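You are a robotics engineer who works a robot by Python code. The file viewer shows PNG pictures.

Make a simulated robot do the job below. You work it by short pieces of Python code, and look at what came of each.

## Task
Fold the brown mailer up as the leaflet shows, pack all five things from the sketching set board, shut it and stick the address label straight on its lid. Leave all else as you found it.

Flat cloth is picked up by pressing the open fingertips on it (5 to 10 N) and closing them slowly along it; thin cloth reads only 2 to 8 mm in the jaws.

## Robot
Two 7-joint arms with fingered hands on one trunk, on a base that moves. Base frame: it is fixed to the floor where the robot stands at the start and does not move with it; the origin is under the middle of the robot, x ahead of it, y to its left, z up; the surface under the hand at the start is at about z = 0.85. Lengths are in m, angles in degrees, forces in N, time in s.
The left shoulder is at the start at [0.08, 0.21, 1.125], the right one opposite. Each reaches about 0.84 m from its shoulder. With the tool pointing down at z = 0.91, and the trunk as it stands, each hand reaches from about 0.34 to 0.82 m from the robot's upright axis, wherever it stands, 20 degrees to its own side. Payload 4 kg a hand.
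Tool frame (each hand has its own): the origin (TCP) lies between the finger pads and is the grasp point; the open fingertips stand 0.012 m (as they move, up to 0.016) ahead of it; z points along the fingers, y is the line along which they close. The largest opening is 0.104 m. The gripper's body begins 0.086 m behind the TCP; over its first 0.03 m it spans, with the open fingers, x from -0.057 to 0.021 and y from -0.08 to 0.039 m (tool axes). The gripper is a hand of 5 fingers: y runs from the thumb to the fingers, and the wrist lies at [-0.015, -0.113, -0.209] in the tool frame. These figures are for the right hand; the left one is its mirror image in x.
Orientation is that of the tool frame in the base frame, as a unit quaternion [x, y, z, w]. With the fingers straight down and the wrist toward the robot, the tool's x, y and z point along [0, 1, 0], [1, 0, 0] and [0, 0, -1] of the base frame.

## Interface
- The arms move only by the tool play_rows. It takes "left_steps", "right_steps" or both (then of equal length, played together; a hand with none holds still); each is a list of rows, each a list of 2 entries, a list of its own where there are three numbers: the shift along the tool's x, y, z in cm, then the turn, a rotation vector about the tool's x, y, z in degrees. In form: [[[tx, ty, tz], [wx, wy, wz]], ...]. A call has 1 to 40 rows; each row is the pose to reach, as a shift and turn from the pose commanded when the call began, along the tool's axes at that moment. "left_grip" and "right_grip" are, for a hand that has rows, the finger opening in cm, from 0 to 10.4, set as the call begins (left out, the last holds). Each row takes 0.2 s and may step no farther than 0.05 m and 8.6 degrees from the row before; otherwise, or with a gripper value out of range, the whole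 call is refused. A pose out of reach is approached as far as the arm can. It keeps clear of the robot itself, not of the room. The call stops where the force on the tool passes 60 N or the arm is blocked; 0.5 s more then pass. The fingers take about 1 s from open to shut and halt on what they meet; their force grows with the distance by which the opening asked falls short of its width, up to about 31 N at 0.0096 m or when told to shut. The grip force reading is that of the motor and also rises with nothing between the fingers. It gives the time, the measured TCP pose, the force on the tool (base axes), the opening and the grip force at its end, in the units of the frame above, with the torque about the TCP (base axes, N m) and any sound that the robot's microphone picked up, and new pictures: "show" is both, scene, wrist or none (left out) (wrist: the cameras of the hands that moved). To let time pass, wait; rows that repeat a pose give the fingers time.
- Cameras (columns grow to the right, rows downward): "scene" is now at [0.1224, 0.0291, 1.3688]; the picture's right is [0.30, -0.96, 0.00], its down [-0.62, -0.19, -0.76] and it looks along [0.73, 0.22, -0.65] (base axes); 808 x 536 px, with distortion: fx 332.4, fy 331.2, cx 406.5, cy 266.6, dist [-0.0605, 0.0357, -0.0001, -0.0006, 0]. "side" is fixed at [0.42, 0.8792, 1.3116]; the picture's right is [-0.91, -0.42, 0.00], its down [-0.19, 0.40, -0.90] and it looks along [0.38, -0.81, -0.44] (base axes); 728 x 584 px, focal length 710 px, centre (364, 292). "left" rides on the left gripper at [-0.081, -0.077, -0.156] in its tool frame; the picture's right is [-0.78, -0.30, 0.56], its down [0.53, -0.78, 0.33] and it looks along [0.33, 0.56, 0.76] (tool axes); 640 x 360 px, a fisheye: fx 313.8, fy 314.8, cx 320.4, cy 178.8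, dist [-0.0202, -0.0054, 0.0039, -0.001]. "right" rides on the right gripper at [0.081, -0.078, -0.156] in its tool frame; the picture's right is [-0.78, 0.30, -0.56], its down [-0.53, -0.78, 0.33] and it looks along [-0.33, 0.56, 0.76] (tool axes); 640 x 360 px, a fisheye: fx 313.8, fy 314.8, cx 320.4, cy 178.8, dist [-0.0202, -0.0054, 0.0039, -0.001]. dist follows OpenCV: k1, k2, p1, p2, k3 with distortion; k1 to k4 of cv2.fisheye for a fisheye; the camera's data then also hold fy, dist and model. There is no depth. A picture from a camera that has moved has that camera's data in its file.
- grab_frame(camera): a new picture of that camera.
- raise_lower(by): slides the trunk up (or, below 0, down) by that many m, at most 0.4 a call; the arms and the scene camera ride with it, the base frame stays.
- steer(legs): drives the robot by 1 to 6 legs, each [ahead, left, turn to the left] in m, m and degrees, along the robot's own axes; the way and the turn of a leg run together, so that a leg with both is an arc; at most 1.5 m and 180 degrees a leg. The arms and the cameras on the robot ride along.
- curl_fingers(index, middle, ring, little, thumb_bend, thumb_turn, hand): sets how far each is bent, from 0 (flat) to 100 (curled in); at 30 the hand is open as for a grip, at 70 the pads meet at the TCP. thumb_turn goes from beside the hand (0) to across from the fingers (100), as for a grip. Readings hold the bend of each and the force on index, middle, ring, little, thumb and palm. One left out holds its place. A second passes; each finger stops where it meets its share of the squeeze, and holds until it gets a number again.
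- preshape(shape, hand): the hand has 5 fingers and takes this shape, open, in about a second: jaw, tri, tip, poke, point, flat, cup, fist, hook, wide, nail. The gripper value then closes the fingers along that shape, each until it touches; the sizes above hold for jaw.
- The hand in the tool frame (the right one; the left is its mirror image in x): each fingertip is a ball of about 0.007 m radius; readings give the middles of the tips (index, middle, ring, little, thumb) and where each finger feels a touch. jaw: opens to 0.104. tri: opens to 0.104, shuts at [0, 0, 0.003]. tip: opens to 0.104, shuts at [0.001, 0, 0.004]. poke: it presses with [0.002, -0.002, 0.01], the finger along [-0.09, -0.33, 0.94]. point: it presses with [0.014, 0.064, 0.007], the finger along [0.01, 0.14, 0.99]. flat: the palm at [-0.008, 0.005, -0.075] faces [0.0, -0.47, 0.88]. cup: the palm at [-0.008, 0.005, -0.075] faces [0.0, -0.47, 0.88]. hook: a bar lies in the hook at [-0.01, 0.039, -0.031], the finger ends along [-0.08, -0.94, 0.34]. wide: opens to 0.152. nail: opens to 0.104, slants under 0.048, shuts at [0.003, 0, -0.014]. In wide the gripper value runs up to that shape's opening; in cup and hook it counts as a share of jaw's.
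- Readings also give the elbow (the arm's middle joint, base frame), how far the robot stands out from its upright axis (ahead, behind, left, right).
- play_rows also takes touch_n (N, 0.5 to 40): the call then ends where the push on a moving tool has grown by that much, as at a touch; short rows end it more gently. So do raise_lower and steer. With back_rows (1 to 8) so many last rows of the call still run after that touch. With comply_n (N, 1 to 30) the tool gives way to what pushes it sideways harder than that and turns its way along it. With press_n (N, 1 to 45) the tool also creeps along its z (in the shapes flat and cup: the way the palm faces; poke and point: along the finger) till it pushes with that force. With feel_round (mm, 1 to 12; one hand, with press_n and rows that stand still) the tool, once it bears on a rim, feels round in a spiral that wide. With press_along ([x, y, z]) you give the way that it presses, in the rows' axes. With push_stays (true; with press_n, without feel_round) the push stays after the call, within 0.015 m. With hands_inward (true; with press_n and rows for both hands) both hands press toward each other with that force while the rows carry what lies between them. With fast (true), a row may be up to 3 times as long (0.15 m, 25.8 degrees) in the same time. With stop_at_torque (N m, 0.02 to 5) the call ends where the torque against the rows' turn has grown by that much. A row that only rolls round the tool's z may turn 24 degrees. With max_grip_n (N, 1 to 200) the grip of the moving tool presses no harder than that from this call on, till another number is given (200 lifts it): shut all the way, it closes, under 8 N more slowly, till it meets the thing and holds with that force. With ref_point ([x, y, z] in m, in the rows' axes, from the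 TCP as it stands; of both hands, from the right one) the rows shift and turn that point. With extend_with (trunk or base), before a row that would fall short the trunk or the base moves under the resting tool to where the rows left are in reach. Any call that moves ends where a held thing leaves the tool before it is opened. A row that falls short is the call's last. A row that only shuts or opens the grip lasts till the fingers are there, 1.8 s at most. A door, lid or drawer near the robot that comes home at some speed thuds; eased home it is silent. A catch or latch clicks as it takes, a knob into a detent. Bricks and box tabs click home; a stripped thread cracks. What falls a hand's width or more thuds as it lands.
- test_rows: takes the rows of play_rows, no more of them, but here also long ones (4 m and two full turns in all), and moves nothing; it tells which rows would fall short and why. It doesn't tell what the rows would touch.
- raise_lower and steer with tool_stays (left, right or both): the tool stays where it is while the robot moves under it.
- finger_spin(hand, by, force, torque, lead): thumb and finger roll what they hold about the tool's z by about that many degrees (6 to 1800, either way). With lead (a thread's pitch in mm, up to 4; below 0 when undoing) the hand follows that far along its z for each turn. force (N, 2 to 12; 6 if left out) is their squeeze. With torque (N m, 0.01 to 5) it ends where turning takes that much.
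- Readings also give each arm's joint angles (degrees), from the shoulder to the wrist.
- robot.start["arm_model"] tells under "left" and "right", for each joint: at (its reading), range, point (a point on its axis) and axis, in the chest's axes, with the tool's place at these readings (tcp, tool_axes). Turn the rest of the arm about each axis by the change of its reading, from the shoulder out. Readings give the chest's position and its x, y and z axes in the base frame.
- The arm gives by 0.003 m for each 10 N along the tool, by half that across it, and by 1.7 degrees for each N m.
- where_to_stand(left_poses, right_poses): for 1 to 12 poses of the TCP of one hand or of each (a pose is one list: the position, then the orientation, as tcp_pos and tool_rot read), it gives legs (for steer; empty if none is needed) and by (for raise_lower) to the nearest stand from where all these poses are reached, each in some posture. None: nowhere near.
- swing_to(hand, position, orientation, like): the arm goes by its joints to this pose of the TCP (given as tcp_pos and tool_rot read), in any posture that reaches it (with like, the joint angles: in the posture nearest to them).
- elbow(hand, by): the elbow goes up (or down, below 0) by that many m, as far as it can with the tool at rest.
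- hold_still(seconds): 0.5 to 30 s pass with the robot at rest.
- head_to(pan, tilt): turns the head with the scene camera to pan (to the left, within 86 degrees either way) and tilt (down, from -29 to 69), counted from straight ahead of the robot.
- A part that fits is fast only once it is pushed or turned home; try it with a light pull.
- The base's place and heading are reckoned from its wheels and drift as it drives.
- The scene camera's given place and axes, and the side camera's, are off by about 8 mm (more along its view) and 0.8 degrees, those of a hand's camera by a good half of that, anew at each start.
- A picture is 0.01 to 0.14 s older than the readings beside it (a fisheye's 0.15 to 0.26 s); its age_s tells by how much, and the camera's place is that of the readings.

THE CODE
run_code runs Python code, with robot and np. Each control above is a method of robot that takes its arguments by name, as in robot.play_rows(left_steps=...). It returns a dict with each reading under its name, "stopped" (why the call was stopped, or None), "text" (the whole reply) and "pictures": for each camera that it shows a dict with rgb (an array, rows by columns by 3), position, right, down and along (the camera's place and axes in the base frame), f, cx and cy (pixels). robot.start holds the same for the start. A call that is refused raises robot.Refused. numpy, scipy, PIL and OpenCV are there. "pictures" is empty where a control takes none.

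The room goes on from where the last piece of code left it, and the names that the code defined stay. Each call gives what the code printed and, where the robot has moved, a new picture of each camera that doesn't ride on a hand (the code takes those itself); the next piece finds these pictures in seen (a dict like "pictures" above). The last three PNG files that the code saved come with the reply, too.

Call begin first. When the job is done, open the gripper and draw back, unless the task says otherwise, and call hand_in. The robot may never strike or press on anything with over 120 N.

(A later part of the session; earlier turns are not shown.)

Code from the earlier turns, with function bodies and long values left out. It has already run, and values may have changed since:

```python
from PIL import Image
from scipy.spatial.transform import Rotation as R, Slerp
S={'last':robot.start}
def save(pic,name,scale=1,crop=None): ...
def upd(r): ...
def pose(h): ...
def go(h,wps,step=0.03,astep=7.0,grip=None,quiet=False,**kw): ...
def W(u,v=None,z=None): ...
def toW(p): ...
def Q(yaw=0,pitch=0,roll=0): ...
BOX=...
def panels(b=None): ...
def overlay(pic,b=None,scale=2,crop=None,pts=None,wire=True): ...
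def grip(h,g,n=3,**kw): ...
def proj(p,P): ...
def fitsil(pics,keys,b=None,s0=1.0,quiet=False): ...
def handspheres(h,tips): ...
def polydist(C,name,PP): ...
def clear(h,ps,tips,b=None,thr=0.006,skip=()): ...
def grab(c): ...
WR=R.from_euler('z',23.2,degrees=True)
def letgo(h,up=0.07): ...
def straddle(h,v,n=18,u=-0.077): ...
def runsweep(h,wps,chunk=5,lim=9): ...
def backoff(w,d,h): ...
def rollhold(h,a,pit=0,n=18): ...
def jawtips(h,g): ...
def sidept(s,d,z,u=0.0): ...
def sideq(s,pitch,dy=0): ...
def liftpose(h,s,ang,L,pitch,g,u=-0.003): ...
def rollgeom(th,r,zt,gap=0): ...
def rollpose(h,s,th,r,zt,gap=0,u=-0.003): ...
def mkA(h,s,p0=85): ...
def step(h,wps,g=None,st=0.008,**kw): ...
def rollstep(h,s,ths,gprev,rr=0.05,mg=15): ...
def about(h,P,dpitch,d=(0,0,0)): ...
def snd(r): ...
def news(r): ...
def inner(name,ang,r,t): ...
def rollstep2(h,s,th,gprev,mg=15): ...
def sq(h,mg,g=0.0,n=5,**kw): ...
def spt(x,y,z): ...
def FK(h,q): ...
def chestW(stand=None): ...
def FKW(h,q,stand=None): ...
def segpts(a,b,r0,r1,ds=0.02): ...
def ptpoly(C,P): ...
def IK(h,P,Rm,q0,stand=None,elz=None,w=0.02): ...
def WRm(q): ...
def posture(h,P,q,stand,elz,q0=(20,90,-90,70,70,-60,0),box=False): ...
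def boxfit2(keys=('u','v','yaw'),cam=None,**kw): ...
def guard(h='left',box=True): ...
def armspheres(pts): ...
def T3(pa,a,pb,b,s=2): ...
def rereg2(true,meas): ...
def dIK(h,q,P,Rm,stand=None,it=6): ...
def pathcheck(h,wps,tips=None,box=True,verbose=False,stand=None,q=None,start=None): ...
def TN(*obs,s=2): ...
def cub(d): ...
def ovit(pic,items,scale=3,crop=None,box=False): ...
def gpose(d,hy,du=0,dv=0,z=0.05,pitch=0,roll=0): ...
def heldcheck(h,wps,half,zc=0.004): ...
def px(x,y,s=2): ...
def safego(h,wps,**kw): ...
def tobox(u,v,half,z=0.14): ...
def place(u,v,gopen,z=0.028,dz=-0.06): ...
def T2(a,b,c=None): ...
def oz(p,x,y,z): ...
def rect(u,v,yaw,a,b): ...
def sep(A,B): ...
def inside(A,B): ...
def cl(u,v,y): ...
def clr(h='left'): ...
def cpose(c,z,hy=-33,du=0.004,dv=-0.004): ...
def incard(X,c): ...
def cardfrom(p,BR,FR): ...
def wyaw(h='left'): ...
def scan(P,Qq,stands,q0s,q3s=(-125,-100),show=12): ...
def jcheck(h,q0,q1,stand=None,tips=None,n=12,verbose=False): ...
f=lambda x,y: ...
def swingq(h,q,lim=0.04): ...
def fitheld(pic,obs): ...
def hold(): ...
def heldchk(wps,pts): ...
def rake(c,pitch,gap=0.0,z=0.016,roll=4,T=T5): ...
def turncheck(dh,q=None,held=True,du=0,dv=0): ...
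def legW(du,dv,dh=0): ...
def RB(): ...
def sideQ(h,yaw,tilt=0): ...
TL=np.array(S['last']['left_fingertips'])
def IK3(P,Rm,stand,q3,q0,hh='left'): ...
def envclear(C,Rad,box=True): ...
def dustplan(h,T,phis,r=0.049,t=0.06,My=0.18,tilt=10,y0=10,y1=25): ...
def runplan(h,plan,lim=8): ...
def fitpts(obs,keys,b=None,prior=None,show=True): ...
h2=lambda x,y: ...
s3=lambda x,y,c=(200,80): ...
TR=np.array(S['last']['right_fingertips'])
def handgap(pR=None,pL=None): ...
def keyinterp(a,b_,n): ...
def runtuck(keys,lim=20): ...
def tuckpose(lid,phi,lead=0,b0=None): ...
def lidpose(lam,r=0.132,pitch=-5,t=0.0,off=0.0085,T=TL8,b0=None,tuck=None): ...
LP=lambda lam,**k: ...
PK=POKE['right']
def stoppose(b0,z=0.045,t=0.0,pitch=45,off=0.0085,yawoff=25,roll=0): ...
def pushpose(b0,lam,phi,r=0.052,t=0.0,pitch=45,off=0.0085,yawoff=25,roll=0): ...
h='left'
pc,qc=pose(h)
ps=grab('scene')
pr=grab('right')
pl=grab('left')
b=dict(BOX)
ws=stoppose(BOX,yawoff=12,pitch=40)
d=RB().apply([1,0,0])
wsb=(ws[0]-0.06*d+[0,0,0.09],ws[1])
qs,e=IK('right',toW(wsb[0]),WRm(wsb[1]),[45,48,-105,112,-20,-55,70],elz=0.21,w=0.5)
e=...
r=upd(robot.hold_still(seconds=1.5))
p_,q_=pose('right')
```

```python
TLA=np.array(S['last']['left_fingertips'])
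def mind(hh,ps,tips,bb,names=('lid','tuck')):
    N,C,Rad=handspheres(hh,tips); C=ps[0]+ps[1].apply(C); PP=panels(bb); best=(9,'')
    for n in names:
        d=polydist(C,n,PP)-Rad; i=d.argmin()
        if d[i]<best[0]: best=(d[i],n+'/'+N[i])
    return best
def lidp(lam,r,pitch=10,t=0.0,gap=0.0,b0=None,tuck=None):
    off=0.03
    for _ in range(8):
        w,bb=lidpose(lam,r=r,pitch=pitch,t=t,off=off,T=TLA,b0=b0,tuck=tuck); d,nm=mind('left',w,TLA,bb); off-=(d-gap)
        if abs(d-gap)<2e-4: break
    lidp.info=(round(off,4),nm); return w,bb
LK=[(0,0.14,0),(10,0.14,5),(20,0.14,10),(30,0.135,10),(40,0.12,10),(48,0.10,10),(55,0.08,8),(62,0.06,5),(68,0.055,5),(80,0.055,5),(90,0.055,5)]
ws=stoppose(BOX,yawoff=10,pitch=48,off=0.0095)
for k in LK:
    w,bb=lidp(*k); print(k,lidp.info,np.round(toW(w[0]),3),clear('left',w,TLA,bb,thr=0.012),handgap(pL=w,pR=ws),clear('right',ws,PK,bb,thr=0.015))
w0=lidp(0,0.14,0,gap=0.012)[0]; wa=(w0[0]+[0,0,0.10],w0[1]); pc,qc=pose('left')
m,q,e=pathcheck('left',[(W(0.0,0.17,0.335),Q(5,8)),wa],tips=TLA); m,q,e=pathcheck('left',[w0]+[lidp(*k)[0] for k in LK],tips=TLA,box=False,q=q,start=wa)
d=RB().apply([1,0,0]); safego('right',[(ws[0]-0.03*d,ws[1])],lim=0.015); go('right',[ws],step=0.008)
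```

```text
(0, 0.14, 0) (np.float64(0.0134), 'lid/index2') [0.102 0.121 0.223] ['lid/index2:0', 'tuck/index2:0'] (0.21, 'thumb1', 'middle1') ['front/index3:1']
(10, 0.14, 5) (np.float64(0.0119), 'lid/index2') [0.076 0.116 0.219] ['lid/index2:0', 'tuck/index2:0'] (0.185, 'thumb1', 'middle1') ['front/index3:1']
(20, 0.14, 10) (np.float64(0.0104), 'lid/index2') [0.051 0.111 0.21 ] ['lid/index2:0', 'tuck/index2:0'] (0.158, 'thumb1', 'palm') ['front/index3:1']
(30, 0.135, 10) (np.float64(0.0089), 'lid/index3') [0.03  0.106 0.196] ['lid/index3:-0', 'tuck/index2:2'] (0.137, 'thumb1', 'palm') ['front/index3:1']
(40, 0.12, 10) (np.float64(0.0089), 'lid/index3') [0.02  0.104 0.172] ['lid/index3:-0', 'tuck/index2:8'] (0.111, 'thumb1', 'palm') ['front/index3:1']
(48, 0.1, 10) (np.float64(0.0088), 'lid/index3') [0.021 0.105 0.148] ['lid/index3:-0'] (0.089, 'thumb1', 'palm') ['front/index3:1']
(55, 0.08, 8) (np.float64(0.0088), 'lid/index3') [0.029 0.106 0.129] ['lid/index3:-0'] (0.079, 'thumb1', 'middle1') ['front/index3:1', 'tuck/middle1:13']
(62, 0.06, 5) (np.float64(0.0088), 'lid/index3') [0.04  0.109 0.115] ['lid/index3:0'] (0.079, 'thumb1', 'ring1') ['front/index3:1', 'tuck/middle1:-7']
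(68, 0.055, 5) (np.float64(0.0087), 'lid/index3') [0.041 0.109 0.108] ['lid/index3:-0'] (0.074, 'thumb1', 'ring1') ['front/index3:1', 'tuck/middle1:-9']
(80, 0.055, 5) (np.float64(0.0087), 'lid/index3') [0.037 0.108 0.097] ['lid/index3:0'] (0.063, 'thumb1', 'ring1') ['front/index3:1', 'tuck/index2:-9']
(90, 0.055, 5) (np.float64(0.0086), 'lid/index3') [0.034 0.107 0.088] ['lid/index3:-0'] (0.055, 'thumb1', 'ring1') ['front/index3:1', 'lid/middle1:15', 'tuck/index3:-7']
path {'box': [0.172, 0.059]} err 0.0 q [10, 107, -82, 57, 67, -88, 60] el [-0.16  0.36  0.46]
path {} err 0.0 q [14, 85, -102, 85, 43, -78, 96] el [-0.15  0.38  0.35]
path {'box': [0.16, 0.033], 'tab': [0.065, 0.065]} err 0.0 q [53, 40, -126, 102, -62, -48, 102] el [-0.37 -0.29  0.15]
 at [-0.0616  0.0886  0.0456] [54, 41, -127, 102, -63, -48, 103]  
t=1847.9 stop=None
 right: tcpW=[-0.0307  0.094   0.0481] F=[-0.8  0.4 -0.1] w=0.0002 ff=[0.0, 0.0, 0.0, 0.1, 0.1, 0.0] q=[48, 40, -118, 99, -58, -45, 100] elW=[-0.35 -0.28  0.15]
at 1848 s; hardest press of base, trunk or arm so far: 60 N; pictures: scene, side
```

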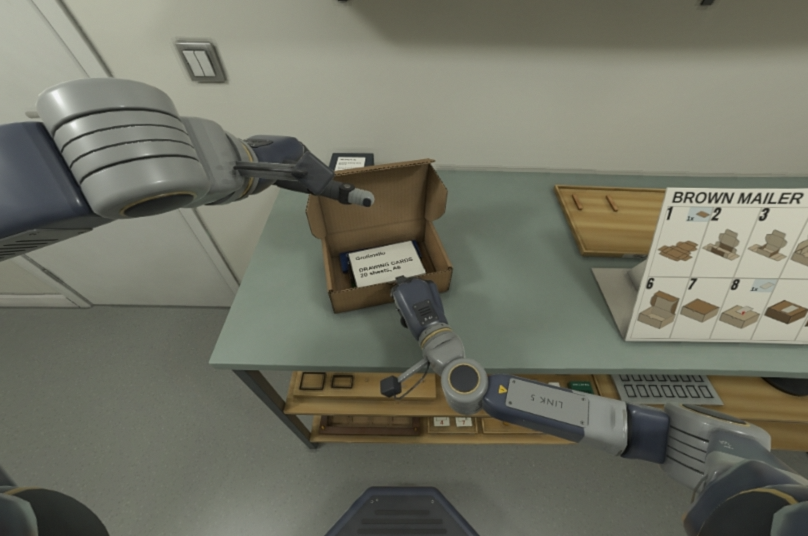

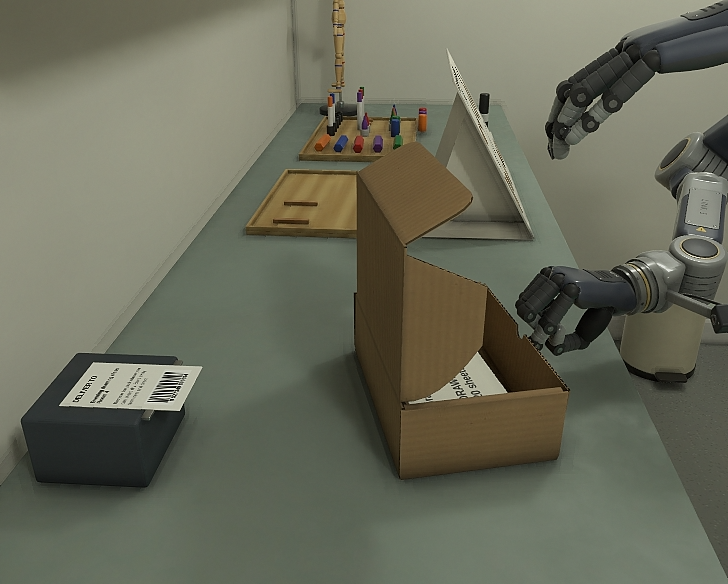

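```python
h='left'
safego(h,[(W(0.0,0.17,0.335),Q(5,8)),wa],lim=0.03,step=0.03,tips=TLA)
go(h,[w0],step=0.015,touch_n=3)
LKa=np.array(LK)
def LL(lam,**k): return lidp(lam,np.interp(lam,LKa[:,0],LKa[:,1]),np.interp(lam,LKa[:,0],LKa[:,2]),**k)
ok=runplan(h,[LL(l) for l in (2,8,14,18,22,25,28)],lim=5)
ps=grab('scene'); pr=grab('right'); pl=grab('left'); pd=grab('side')
save(ps,'sc.png',5,(290,150,470,320)); save(pd,'sd.png',3,(330,180,620,500)); save(pr,'r.png',2)
```

```text
path {'box': [0.172, 0.059]} err 0.0 q [10, 107, -82, 57, 68, -88, 60] el [-0.16  0.36  0.45]
 at [0.1118 0.1216 0.3245] [9, 105, -77, 58, 63, -91, 60]  
t=1854.6 stop=None
 left: tcpW=[0.1153 0.1241 0.2229] F=[-0.1 -0.1 -0.2] w=0.152 ff=[0.0, 0.1, 0.0, 0.1, 0.1, 0.0] q=[12, 95, -83, 65, 57, -83, 67] elW=[-0.15  0.38  0.39]
{'lid': 2, 'dL': 72, 'dR': 75, 'tuck': 62} F [ 0.2  0.3 -0.3] [0.0, 0.1, 0.1, 0.0, 0.0, 0.0] other [0.21 0.38 0.01]  
{'lid': 8, 'dL': 72, 'dR': 75, 'tuck': 62} F [0.5 0.1 0.1] [0.3, 0.3, 0.0, 0.0, 0.0, 0.1] other [-0.02  0.26  0.02]  
{'lid': 14, 'dL': 72, 'dR': 75, 'tuck': 62} F [0.8 0.4 0.4] [0.5, 0.6, 0.1, 0.0, 0.0, 0.0] other [ 0.12  0.25 -0.09]  
{'lid': 18, 'dL': 72, 'dR': 75, 'tuck': 62} F [ 1.3 -0.   1.3] [1.1, 0.3, 0.1, 0.0, 0.0, 0.0] other [ 0.03 -0.    0.42]  
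{'lid': 22, 'dL': 72, 'dR': 75, 'tuck': 62} F [ 3.1 -0.   3. ] [1.7, 1.2, 0.7, 0.3, 0.0, 0.0] other [-1.84 -0.29  0.12]  
{'lid': 25, 'dL': 72, 'dR': 75, 'tuck': 62} F [3.8 0.7 5.1] [2.0, 1.7, 1.0, 0.7, 0.0, 0.0] other [-4.01 -1.8  -0.94]  
ABORT
at 1865 s; hardest press of base, trunk or arm so far: 60 N; pictures: scene, side, sc.png, sd.png, r.png
```

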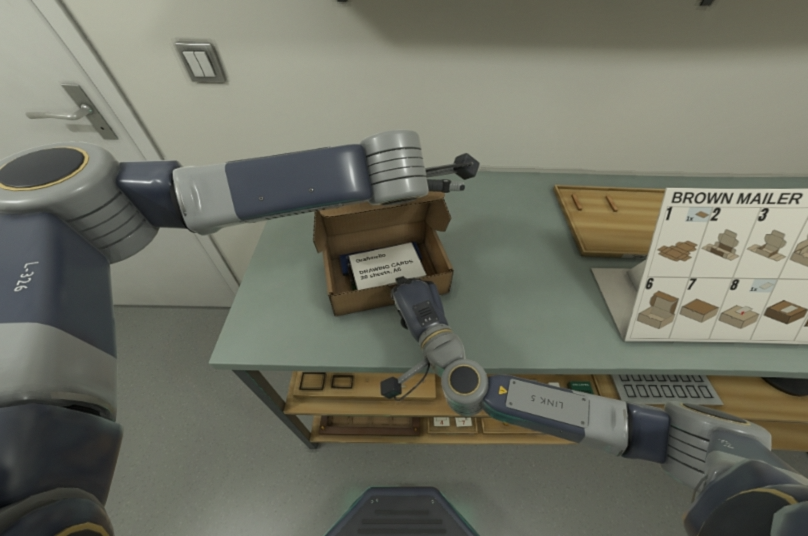

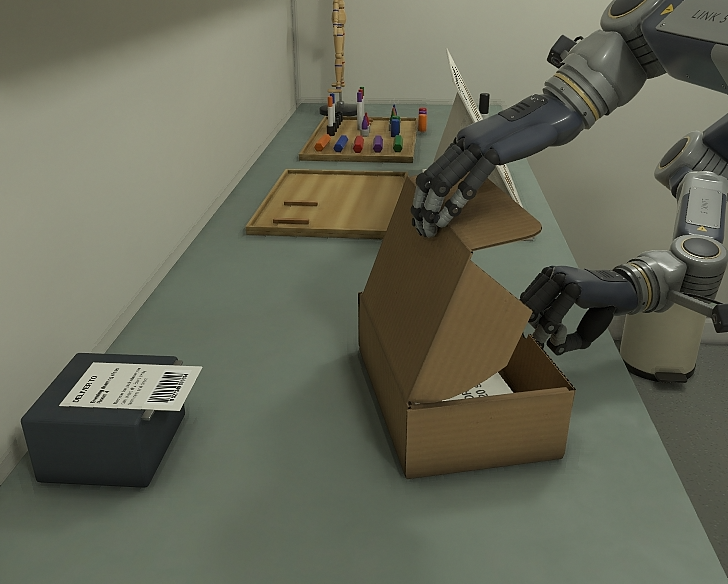

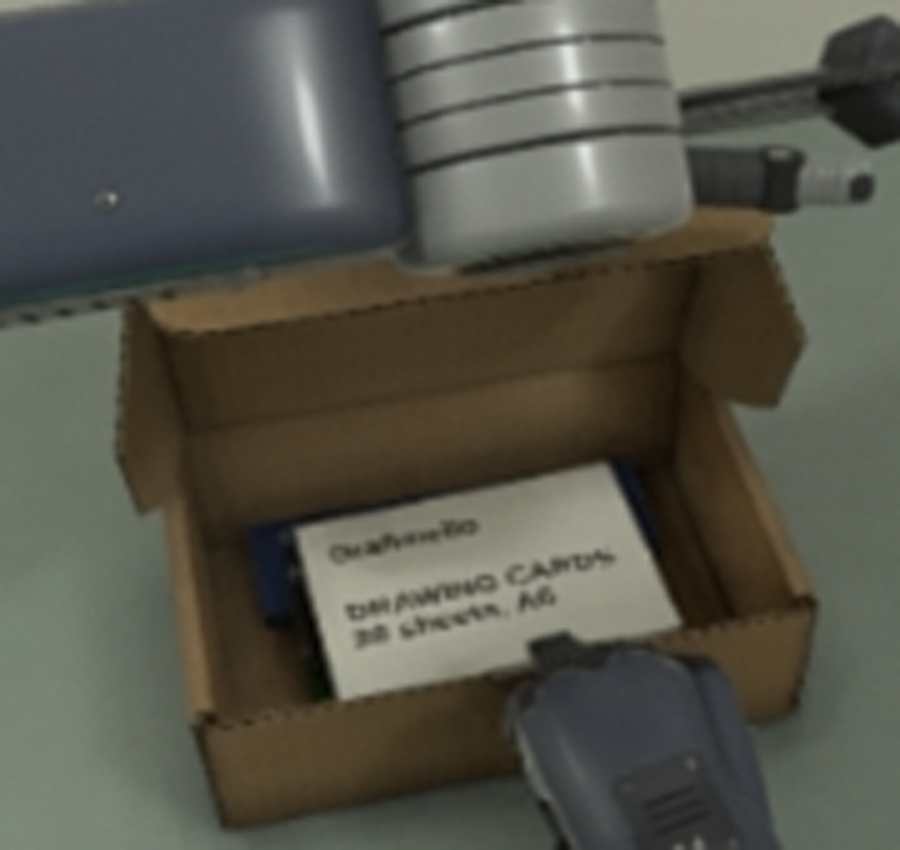

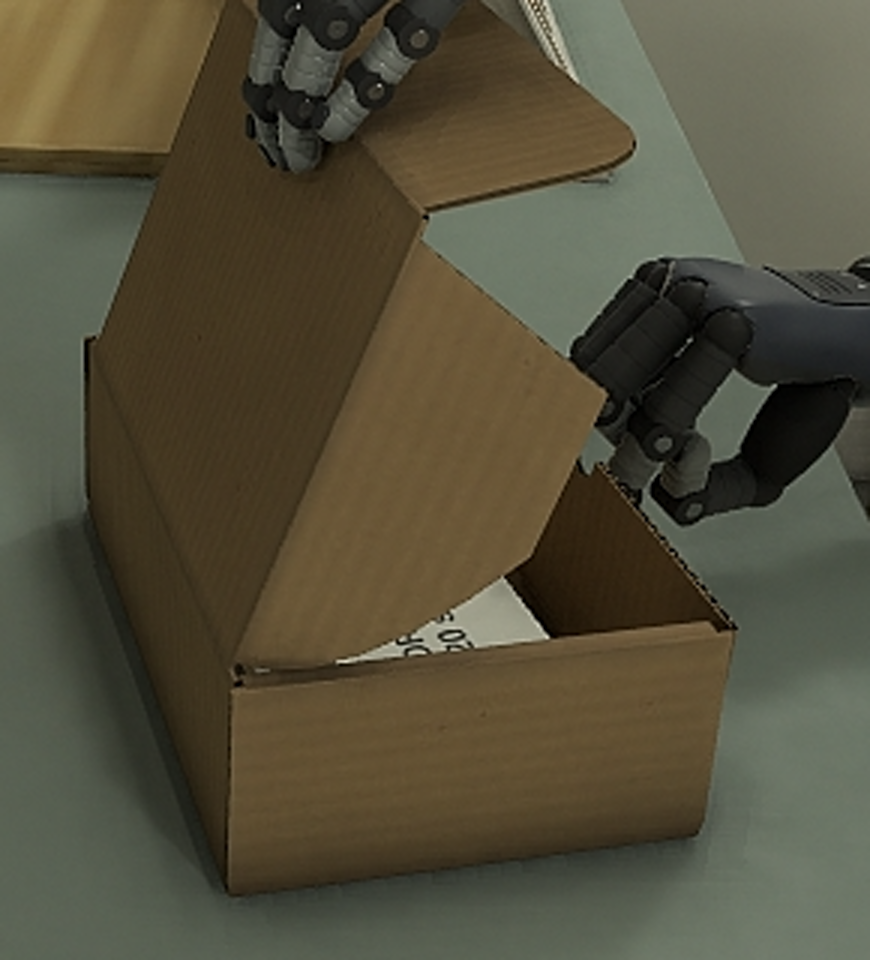

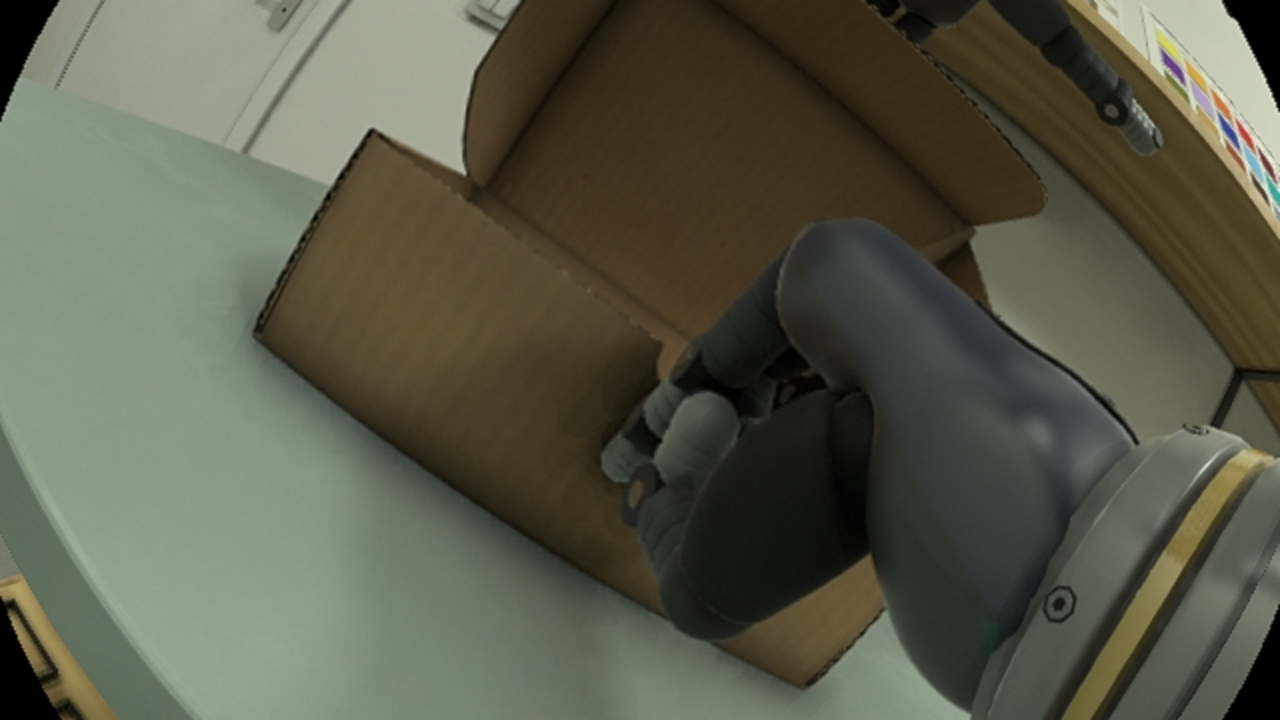

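```python
save(pd,'sd.png',10,(395,365,495,425)); save(pr,'r.png',8,(180,40,290,130)); save(pl,'l.png',2)
b=dict(BOX); b['lid']=21; fitsil([ps,pr,pl],['u','v','yaw','lid','tuck'],b); fitsil([ps,pr,pl],['u','v','yaw','lid','tuck','dL','dR','pitch'],b,s0=0.5)
ok=runplan(h,[LL(l) for l in (20,15)],lim=6)
```

```text
sil {'u': 0.0555, 'v': 0.1135, 'yaw': 12.4, 'lid': 20.6, 'tuck': 56.2}
sil {'u': 0.0555, 'v': 0.1135, 'yaw': 12.4, 'lid': 20.6, 'tuck': 56.2, 'dL': 75.4, 'dR': 83.9, 'pitch': 0.0}
{'lid': 20, 'dL': 72, 'dR': 75, 'tuck': 62} F [1.7 0.3 0.1] [0.7, 0.6, 0.2, 0.0, 0.0, 0.0] other [-1.91 -0.44  0.46]  
{'lid': 15, 'dL': 72, 'dR': 75, 'tuck': 62} F [ 0.4 -0.3  0. ] [0.3, 0.1, 0.0, 0.0, 0.0, 0.1] other [ 0.15 -0.18  0.15]
at 1868 s; hardest press of base, trunk or arm so far: 60 N; pictures: scene, side, sd.png, r.png, l.png
```

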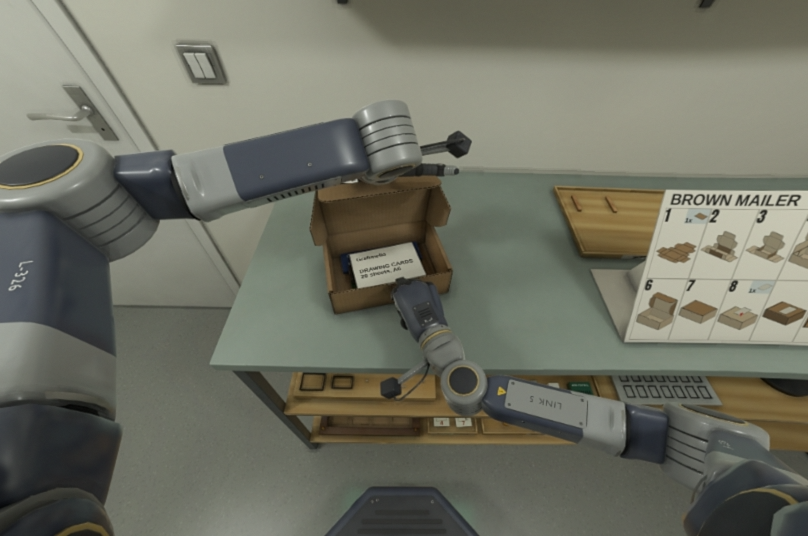

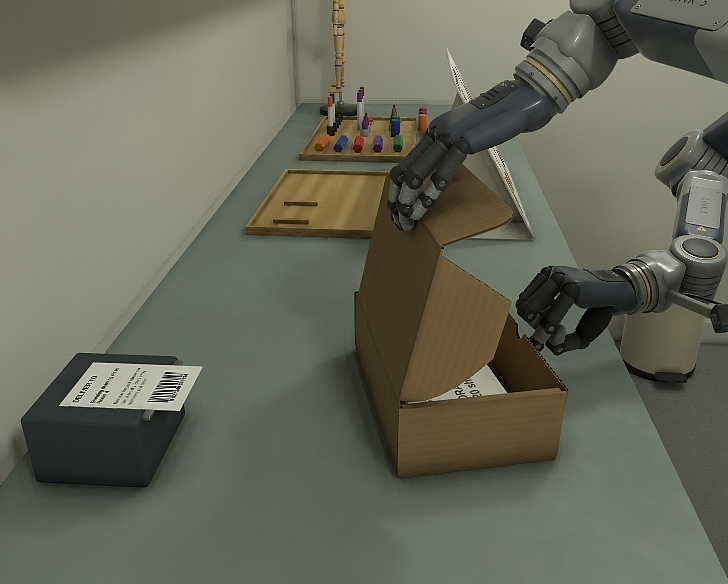

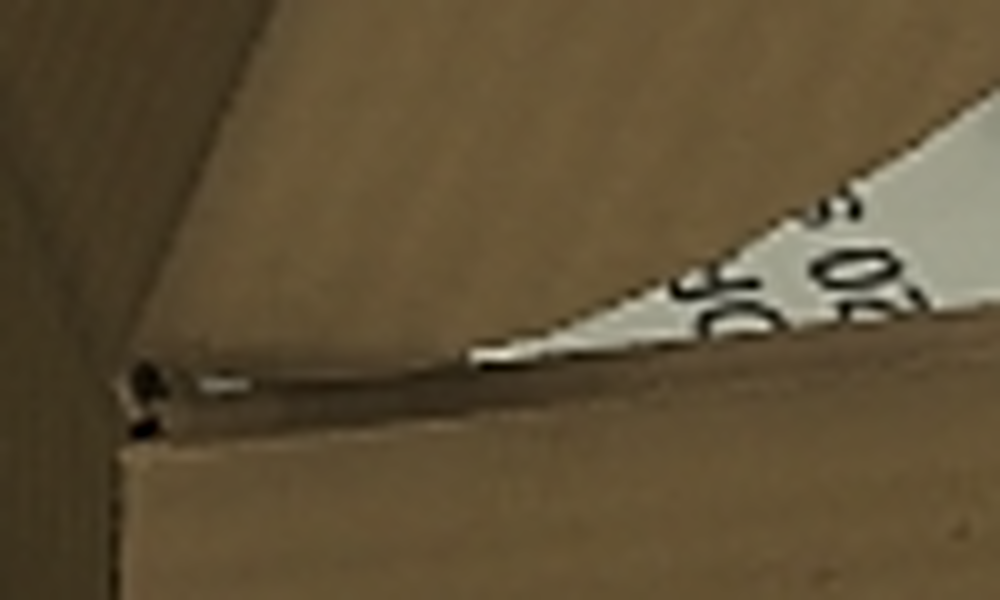

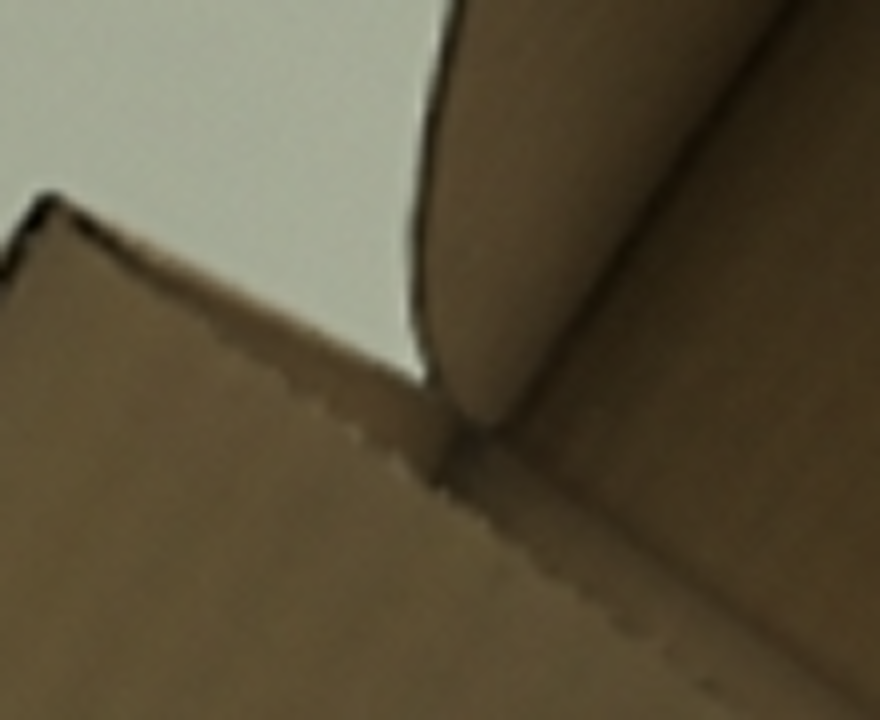

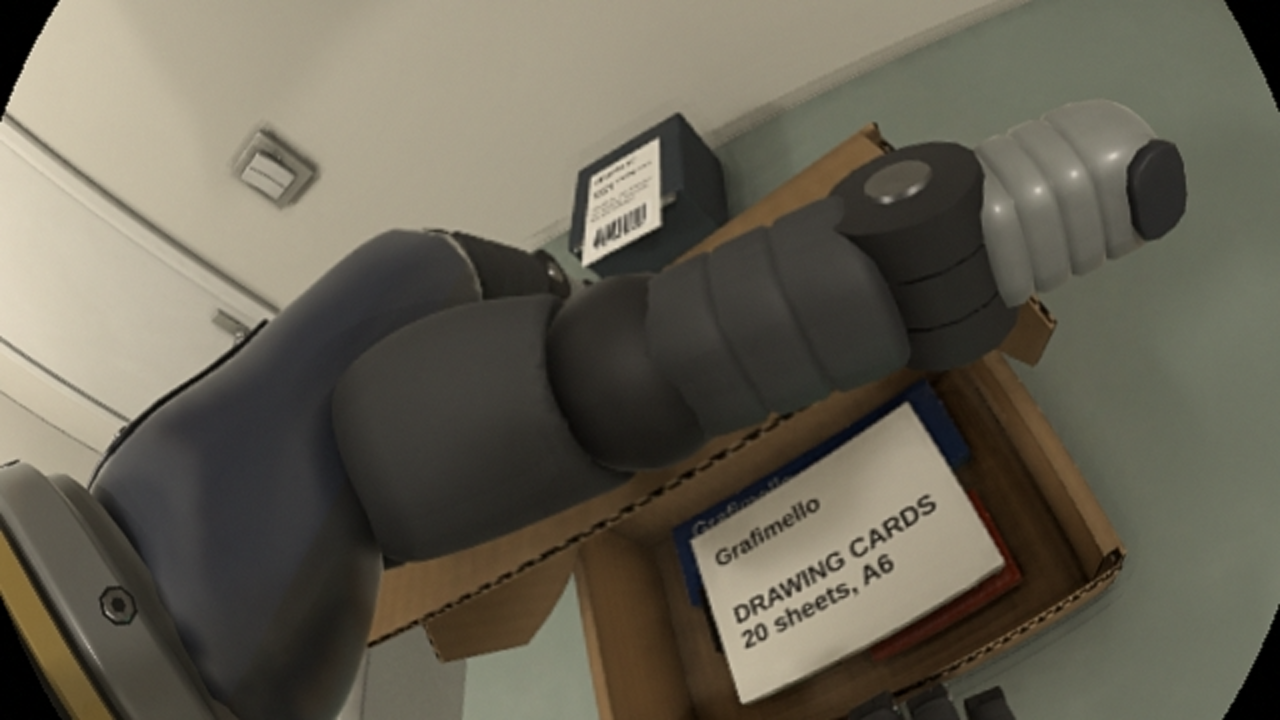

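```python
b1=dict(b); b1.update(dL=72,dR=75,tuck=62)
Image.fromarray(overlay(ps,b=b1,scale=6,crop=(295,180,470,320))).save('sc.png'); Image.fromarray(overlay(pr,b=b1,scale=3,crop=(100,0,540,240))).save('r.png'); Image.fromarray(overlay(pl,b=b1,scale=3,crop=(160,40,600,360))).save('l.png')
for nm in ('dL','dR'):
    for a in (72,76,80,84):
        P=panels({**b1,nm:a})[nm][[4,5]]; print(nm,a,np.round(proj(ps,P),1).tolist(),np.round(proj(pl,P),1).tolist(),np.round(proj(pr,P),1).tolist())
```

```text
dL 72 [[316.1, 253.5], [311.4, 241.5]] [[261.2, 321.8], [219.8, 331.3]] [[232.7, 36.8], [269.6, -17.8]]
dL 76 [[318.6, 253.6], [314.2, 241.6]] [[264.9, 321.6], [223.6, 331.4]] [[236.3, 39.7], [273.6, -15.2]]
dL 80 [[321.2, 253.6], [316.9, 241.7]] [[268.6, 321.1], [227.3, 331.1]] [[240.1, 42.7], [277.9, -12.4]]
dL 84 [[323.7, 253.5], [319.7, 241.5]] [[272.3, 320.2], [231.1, 330.4]] [[244.3, 45.8], [282.4, -9.5]]
dR 72 [[447.1, 229.2], [453.5, 216.1]] [[522.2, 170.9], [533.3, 149.4]] [[459.0, 212.7], [499.3, 174.5]]
dR 76 [[445.2, 230.2], [451.5, 217.1]] [[518.6, 175.8], [528.9, 155.6]] [[456.5, 210.9], [497.2, 172.3]]
dR 80 [[443.1, 231.0], [449.3, 218.0]] [[514.5, 180.4], [523.9, 161.4]] [[453.9, 208.9], [494.9, 169.8]]
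dR 84 [[441.0, 231.7], [447.0, 218.7]] [[510.1, 184.7], [518.5, 166.9]] [[451.0, 206.7], [492.4, 167.1]]
at 1868 s; hardest press of base, trunk or arm so far: 60 N; pictures: sc.png, r.png, l.png
```

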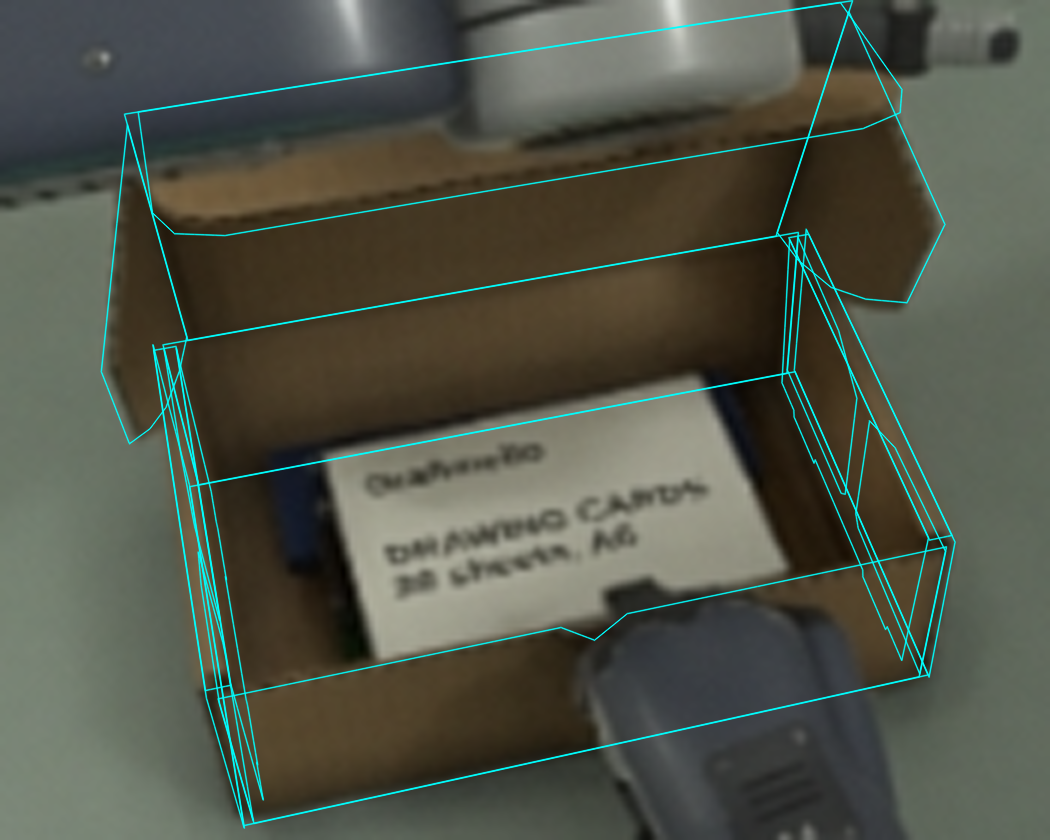

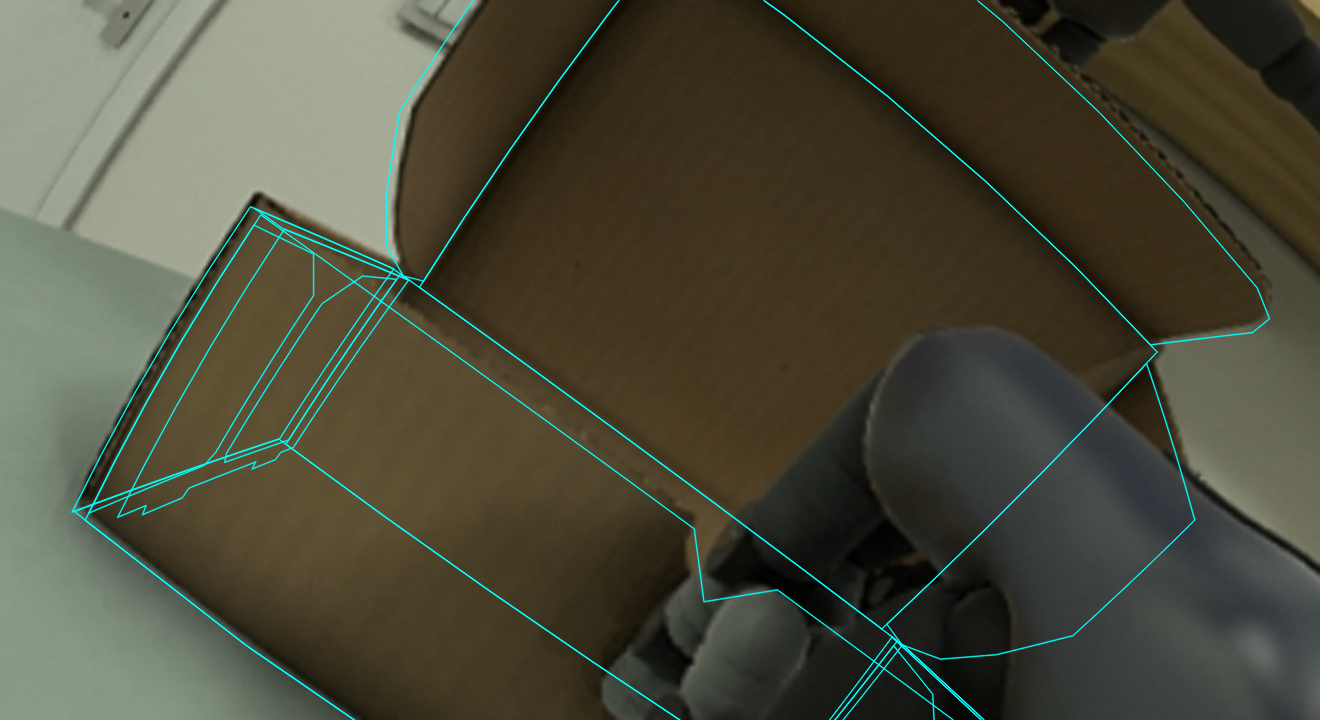

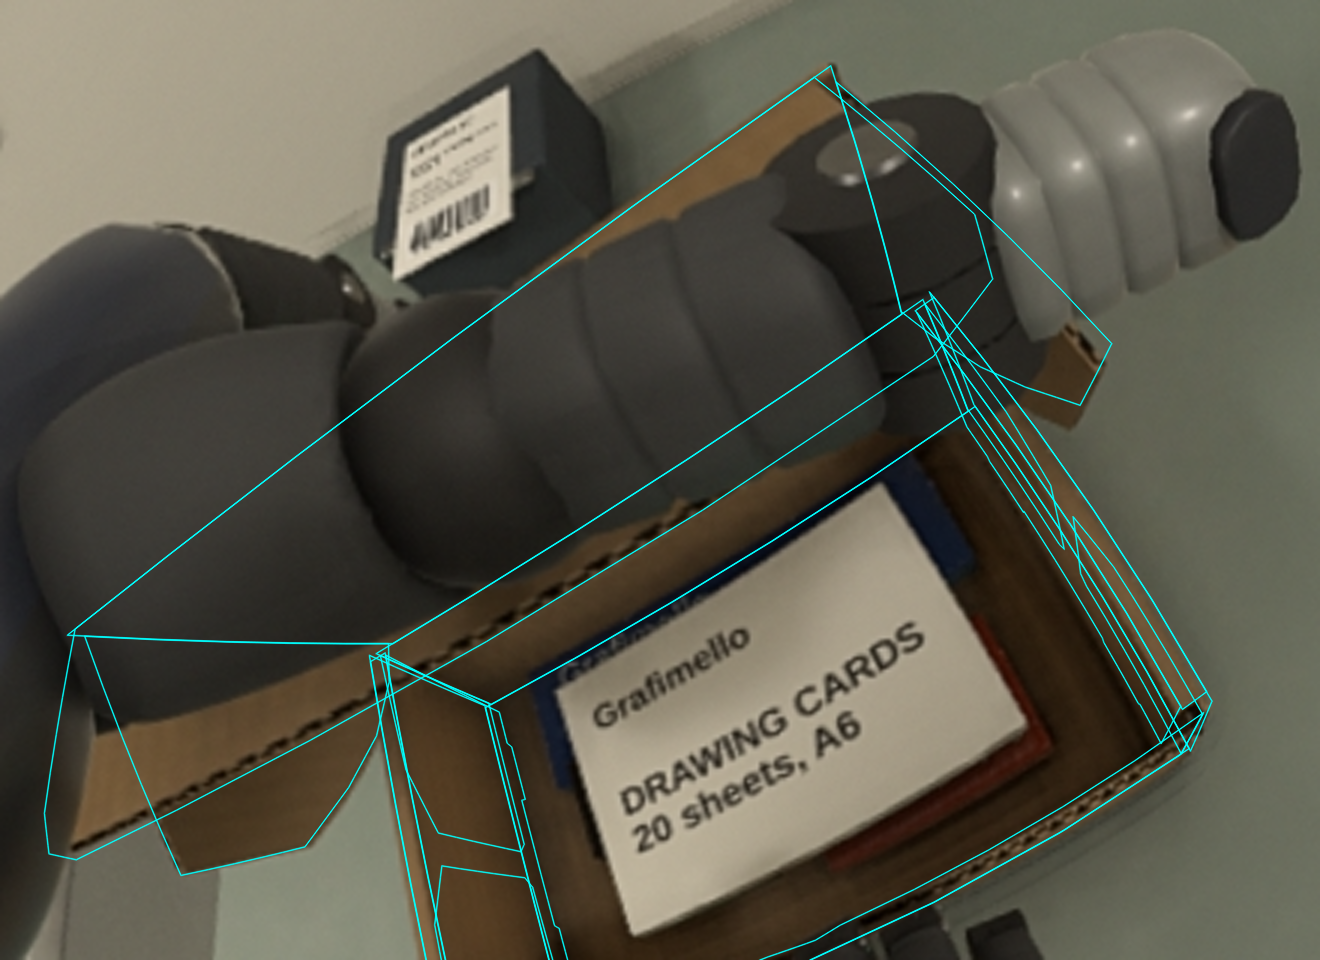

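```python
TJ={'left':TL,'right':TR}
def cornerp(hh,lam,th,a_f,yaw,pitch,T=None,b0=None,gap=0.0,roll=0):
    T=TJ[hh] if T is None else T; s=1 if hh=='left' else -1
    bb=dict(b0 or BOX); bb['lid']=lam+90-bb['back']; nm='dL' if s>0 else 'dR'; bb['dL']=bb['dR']=th; panels(bb)
    o,M=panels.FR['lid']; of,Mf=panels.FR[nm]; Rr=Q(bb['yaw']-s*yaw,pitch,s*roll)
    i_,t_=Rr.apply(T[0]),Rr.apply(T[4])
    A=np.array([M[:,2],M[:,0],Mf[:,2]]); rhs=np.array([M[:,2]@(o-i_)-0.0085-gap,M[:,0]@(o-i_)+a_f,Mf[:,2]@(of-t_)-0.009-gap])
    P=np.linalg.solve(A,rhs); cornerp.info=(np.round((P+i_-o)@M,3),np.round((P+t_-of)@Mf,3))
    return (P,Rr),bb
BOX.update(u=0.058,v=0.114,yaw=12.0)
for hh in ('left','right'):
  for lam,th,a_f,pt in ((12,74,0.135,30),(12,96,0.135,30),(25,96,0.128,34),(40,96,0.12,40),(52,96,0.115,44),(58,96,0.115,46)):
    w,bb=cornerp(hh,lam,th,a_f,40,pt); print(hh,lam,th,cornerp.info,np.round(toW(w[0]),3),clear(hh,w,TJ[hh],bb,thr=0.012,skip=[('lid','index3'),('dL','thumb3'),('dR','thumb3')]))
```

```text
left 12 74 (array([ 0.135,  0.092, -0.008]), array([ 0.042,  0.113, -0.009])) [0.075 0.235 0.201] ['lid/index2:2', 'tuck/index2:2', 'dL/thumb2:5']
left 12 96 (array([ 0.135,  0.076, -0.008]), array([ 0.037,  0.113, -0.009])) [0.078 0.221 0.201] ['lid/index2:2', 'tuck/index2:2', 'dL/thumb2:8']
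left 25 96 (array([ 0.128,  0.078, -0.009]), array([ 0.041,  0.112, -0.009])) [0.052 0.216 0.184] ['lid/index2:5', 'tuck/index2:5', 'dL/thumb2:8']
left 40 96 (array([ 0.12 ,  0.08 , -0.008]), array([ 0.044,  0.112, -0.009])) [0.03  0.212 0.159] ['lid/index2:7', 'tuck/index2:11', 'dL/thumb2:9']
left 52 96 (array([ 0.115,  0.081, -0.008]), array([ 0.046,  0.114, -0.009])) [0.016 0.21  0.137] ['lid/middle3:7', 'dL/thumb2:9']
left 58 96 (array([ 0.115,  0.082, -0.008]), array([ 0.047,  0.118, -0.009])) [0.009 0.209 0.127] ['lid/middle3:6', 'dL/thumb2:9']
right 12 74 (array([ 0.135, -0.091, -0.008]), array([ 0.039,  0.113, -0.009])) [0.123 0.011 0.201] ['lid/index2:2', 'tuck/index2:2', 'dR/thumb2:5']
right 12 96 (array([ 0.135, -0.077, -0.008]), array([ 0.035,  0.113, -0.009])) [0.12  0.025 0.201] ['lid/index2:2', 'tuck/index2:2', 'dR/thumb2:8']
right 25 96 (array([ 0.128, -0.078, -0.008]), array([ 0.038,  0.112, -0.009])) [0.095 0.019 0.185] ['lid/index2:4', 'tuck/index2:5', 'dR/thumb2:8']
right 40 96 (array([ 0.12 , -0.08 , -0.008]), array([ 0.042,  0.111, -0.009])) [0.072 0.013 0.16 ] ['lid/index2:7', 'tuck/index2:11', 'dR/thumb2:9']
right 52 96 (array([ 0.115, -0.082, -0.009]), array([ 0.044,  0.113, -0.009])) [0.059 0.009 0.138] ['lid/middle3:8', 'dR/thumb2:9']
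right 58 96 (array([ 0.115, -0.083, -0.008]), array([ 0.045,  0.117, -0.009])) [0.052 0.007 0.128] ['lid/middle3:7', 'dR/thumb2:9']
at 1868 s; hardest press of base, trunk or arm so far: 60 N; pictures: none, as the robot has not moved
```

```python
TJ={'left':TL+np.array([[0,0.005,0]]*4+[[0,-0.005,0]]),'right':TR+np.array([[0,0.005,0]]*4+[[0,-0.005,0]])}
CK=np.array([(0,0.137,26),(12,0.135,30),(25,0.128,34),(40,0.118,39),(52,0.113,42),(58,0.113,43)])
def CP(hh,lam,th=96,yaw=40,**k): return cornerp(hh,lam,th,np.interp(lam,CK[:,0],CK[:,1]),yaw,np.interp(lam,CK[:,0],CK[:,2]),**k)
for hh in ('left','right'):
    w0=CP(hh,1,73,gap=0.012)[0]; wa=(w0[0]+w0[1].apply([0,0,-0.08]),w0[1]); print(hh,np.round(toW(w0[0]),3),np.round(toW(wa[0]),3),clear(hh,w0,TJ[hh],BOX,thr=0.015),clear(hh,wa,TJ[hh],BOX,thr=0.03),clear(hh,((wa[0]+w0[0])/2,w0[1]),TJ[hh],BOX,thr=0.03))
    for ez in (0.15,0.25,0.35,0.42):
        q,e=IK(hh,toW(wa[0]),WRm(wa[1]),[40,60,-70,100,30,-50,50],elz=ez,w=0.5); out=[]; mm=9
        q_=q
        for lam in (1,12,25,40,55):
            w=CP(hh,lam)[0]; q_,e2=dIK(hh,q_,toW(w[0]),WRm(w[1]),it=12); out.append(int(q_[5])); mm=min(mm,*[v for k,v in envclear(*armspheres(FKW(hh,q_)[0]),box=False).items()])
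        print('  ',ez,np.round(q).astype(int),round(e,2),'el',np.round(FKW(hh,q)[0][3],2),'q6',out,'end',np.round(q_).astype(int),np.round(FKW(hh,q_)[0][3],2),round(mm,3))
```

```text
left [0.106 0.249 0.204] [0.075 0.266 0.275] ['lid/index2:5', 'tuck/index2:5', 'dL/thumb3:11'] [] ['lid/index3:10', 'tuck/index3:9', 'dL/index3:16']
   0.15 [ 14  47   0  99  34 -88 -21] 0.05 el [-0.24  0.34  0.15] q6 [-73, -70, -64, -54, -45] end [  8   3  -1 110  47 -46 -43] [-0.45  0.3   0.07] 0.125
   0.25 [ 55  68 -59  99  62 -58   7] 0.0 el [-0.29  0.53  0.25] q6 [-49, -47, -43, -34, -25] end [ 82  30 -96 110  36 -25  -5] [-0.43  0.46  0.12] 0.154
   0.35 [ 62  86 -79  99  72 -40  17] 0.0 el [-0.3   0.57  0.35] q6 [-34, -33, -31, -25, -18] end [  78   44 -103  110   13  -19   31] [-0.41  0.52  0.16] 0.154
   0.42 [ 63  99 -89  99  79 -28  23] 0.0 el [-0.31  0.57  0.42] q6 [-24, -26, -27, -23, -18] end [  77   49 -105  110    3  -18   45] [-0.4   0.53  0.18] 0.154
right [0.158 0.011 0.204] [ 0.136 -0.017  0.276] ['lid/index2:6', 'tuck/index2:6', 'dR/thumb3:13'] [] ['lid/index3:10', 'tuck/index3:9', 'dR/index3:17']
   0.15 [  5  60   0  66  51 -82 -45] 0.95 el [-0.22 -0.15  0.21] q6 [-73, -74, -73, -70, -68] end [  2  27   6  81  68 -68 -66] [-0.35 -0.12  0.1 ] 0.11
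   0.25 [ 21  69 -34  60  76 -69 -38] 0.0 el [-0.22 -0.24  0.25] q6 [-60, -59, -57, -55, -54] end [ 30  30 -35  81  82 -55 -62] [-0.36 -0.2   0.11] 0.116
   0.35 [ 34  87 -75  60 116 -48 -41] 0.0 el [-0.24 -0.31  0.35] q6 [-38, -34, -31, -29, -31] end [ 50  50 -79  81 113 -31 -66] [-0.34 -0.31  0.18] 0.144
   0.42 [ 35  99 -96  60 145 -39 -53] 0.0 el [-0.24 -0.31  0.42] q6 [-29, -24, -20, -20, -22] end [ 51  61 -92  81 138 -23 -80] [-0.33 -0.34  0.23] 0.139
at 1868 s; hardest press of base, trunk or arm so far: 60 N; pictures: none, as the robot has not moved
```

```python
h='left'
go(h,[LL(6)[0],lidp(0,0.14,0,gap=0.012)[0]],step=0.008,astep=3,quiet=True); pc,qc=pose(h); go(h,[(pc+[0,0,0.10],qc)],step=0.02,touch_n=3)
BOX['lid']=0.0
safego(h,[(W(0.0,0.29,0.33),Q(-25,22))],lim=0.025,step=0.03,tips=TLA)
r=upd(robot.preshape(shape='jaw',hand='left')); r=grip('left',6.0,n=6); print(r['left_fingertips'],r['left_bend'])
p_,q_=pose('right'); d=RB().apply([1,0,0])
go('right',[(p_-0.025*d+[0,0,0.005],q_)],step=0.012,quiet=True)
safego('right',[(W(-0.07,0.03,0.15),Q(30,40)),(W(-0.04,-0.07,0.24),Q(42,30))],lim=0.02,step=0.03); clr('right')
ps=grab('scene'); pr=grab('right'); pl=grab('left'); b=dict(BOX); fitsil([ps,pr,pl],['u','v','yaw','lid','tuck'],b); fitsil([ps,pr,pl],['u','v','yaw','lid','tuck','front','back','dL','dR'],b,s0=0.5)
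Image.fromarray(overlay(pl,b=b,scale=2)).save('l.png'); Image.fromarray(overlay(pr,b=b,scale=2)).save('r.png')
```

```text
t=1875.1 stop=None
 left: tcpW=[0.1126 0.1233 0.3238] F=[0.2 0.6 0.3] w=0.1518 ff=[0.0, 0.1, 0.1, 0.1, 0.0, 0.1] q=[9, 104, -77, 58, 63, -91, 60] elW=[-0.15  0.36  0.44]
path {'box': [0.172, 0.07]} err 0.0 q [67, 84, -60, 110, 76, -64, 19] el [-0.33  0.58  0.33]
 at [-0.0028  0.2905  0.33  ] [68, 83, -60, 111, 74, -64, 21]  
[[-0.0065, 0.0369, 0.0039], [0.011, 0.0381, 0.0038], [0.0264, 0.0377, -0.0001], [0.0422, 0.0405, -0.0115], [0.0002, -0.038, 0.0025]] [47.0, 47.0, 47.0, 47.0, 47.0, 99.0]
path {'box': [0.158, 0.03], 'tab': [0.088, 0.09]} err 0.0 q [70, 109, -106, 112, -2, 8, 101] el [-0.4  -0.39  0.48]
 at [-0.0476 -0.0448  0.216 ] [68, 102, -108, 118, -3, -5, 98]  
arm clear {} [68, 102, -108, 118, -3, -5, 98]
sil {'u': 0.061, 'v': 0.114, 'yaw': 10.7, 'lid': 8.2, 'tuck': 61.1}
sil {'u': 0.061, 'v': 0.114, 'yaw': 10.7, 'lid': 8.2, 'tuck': 61.1, 'front': 87.2, 'back': 90.0, 'dL': 73.1, 'dR': 81.2}
at 1884 s; hardest press of base, trunk or arm so far: 60 N; pictures: scene, side, l.png, r.png
```

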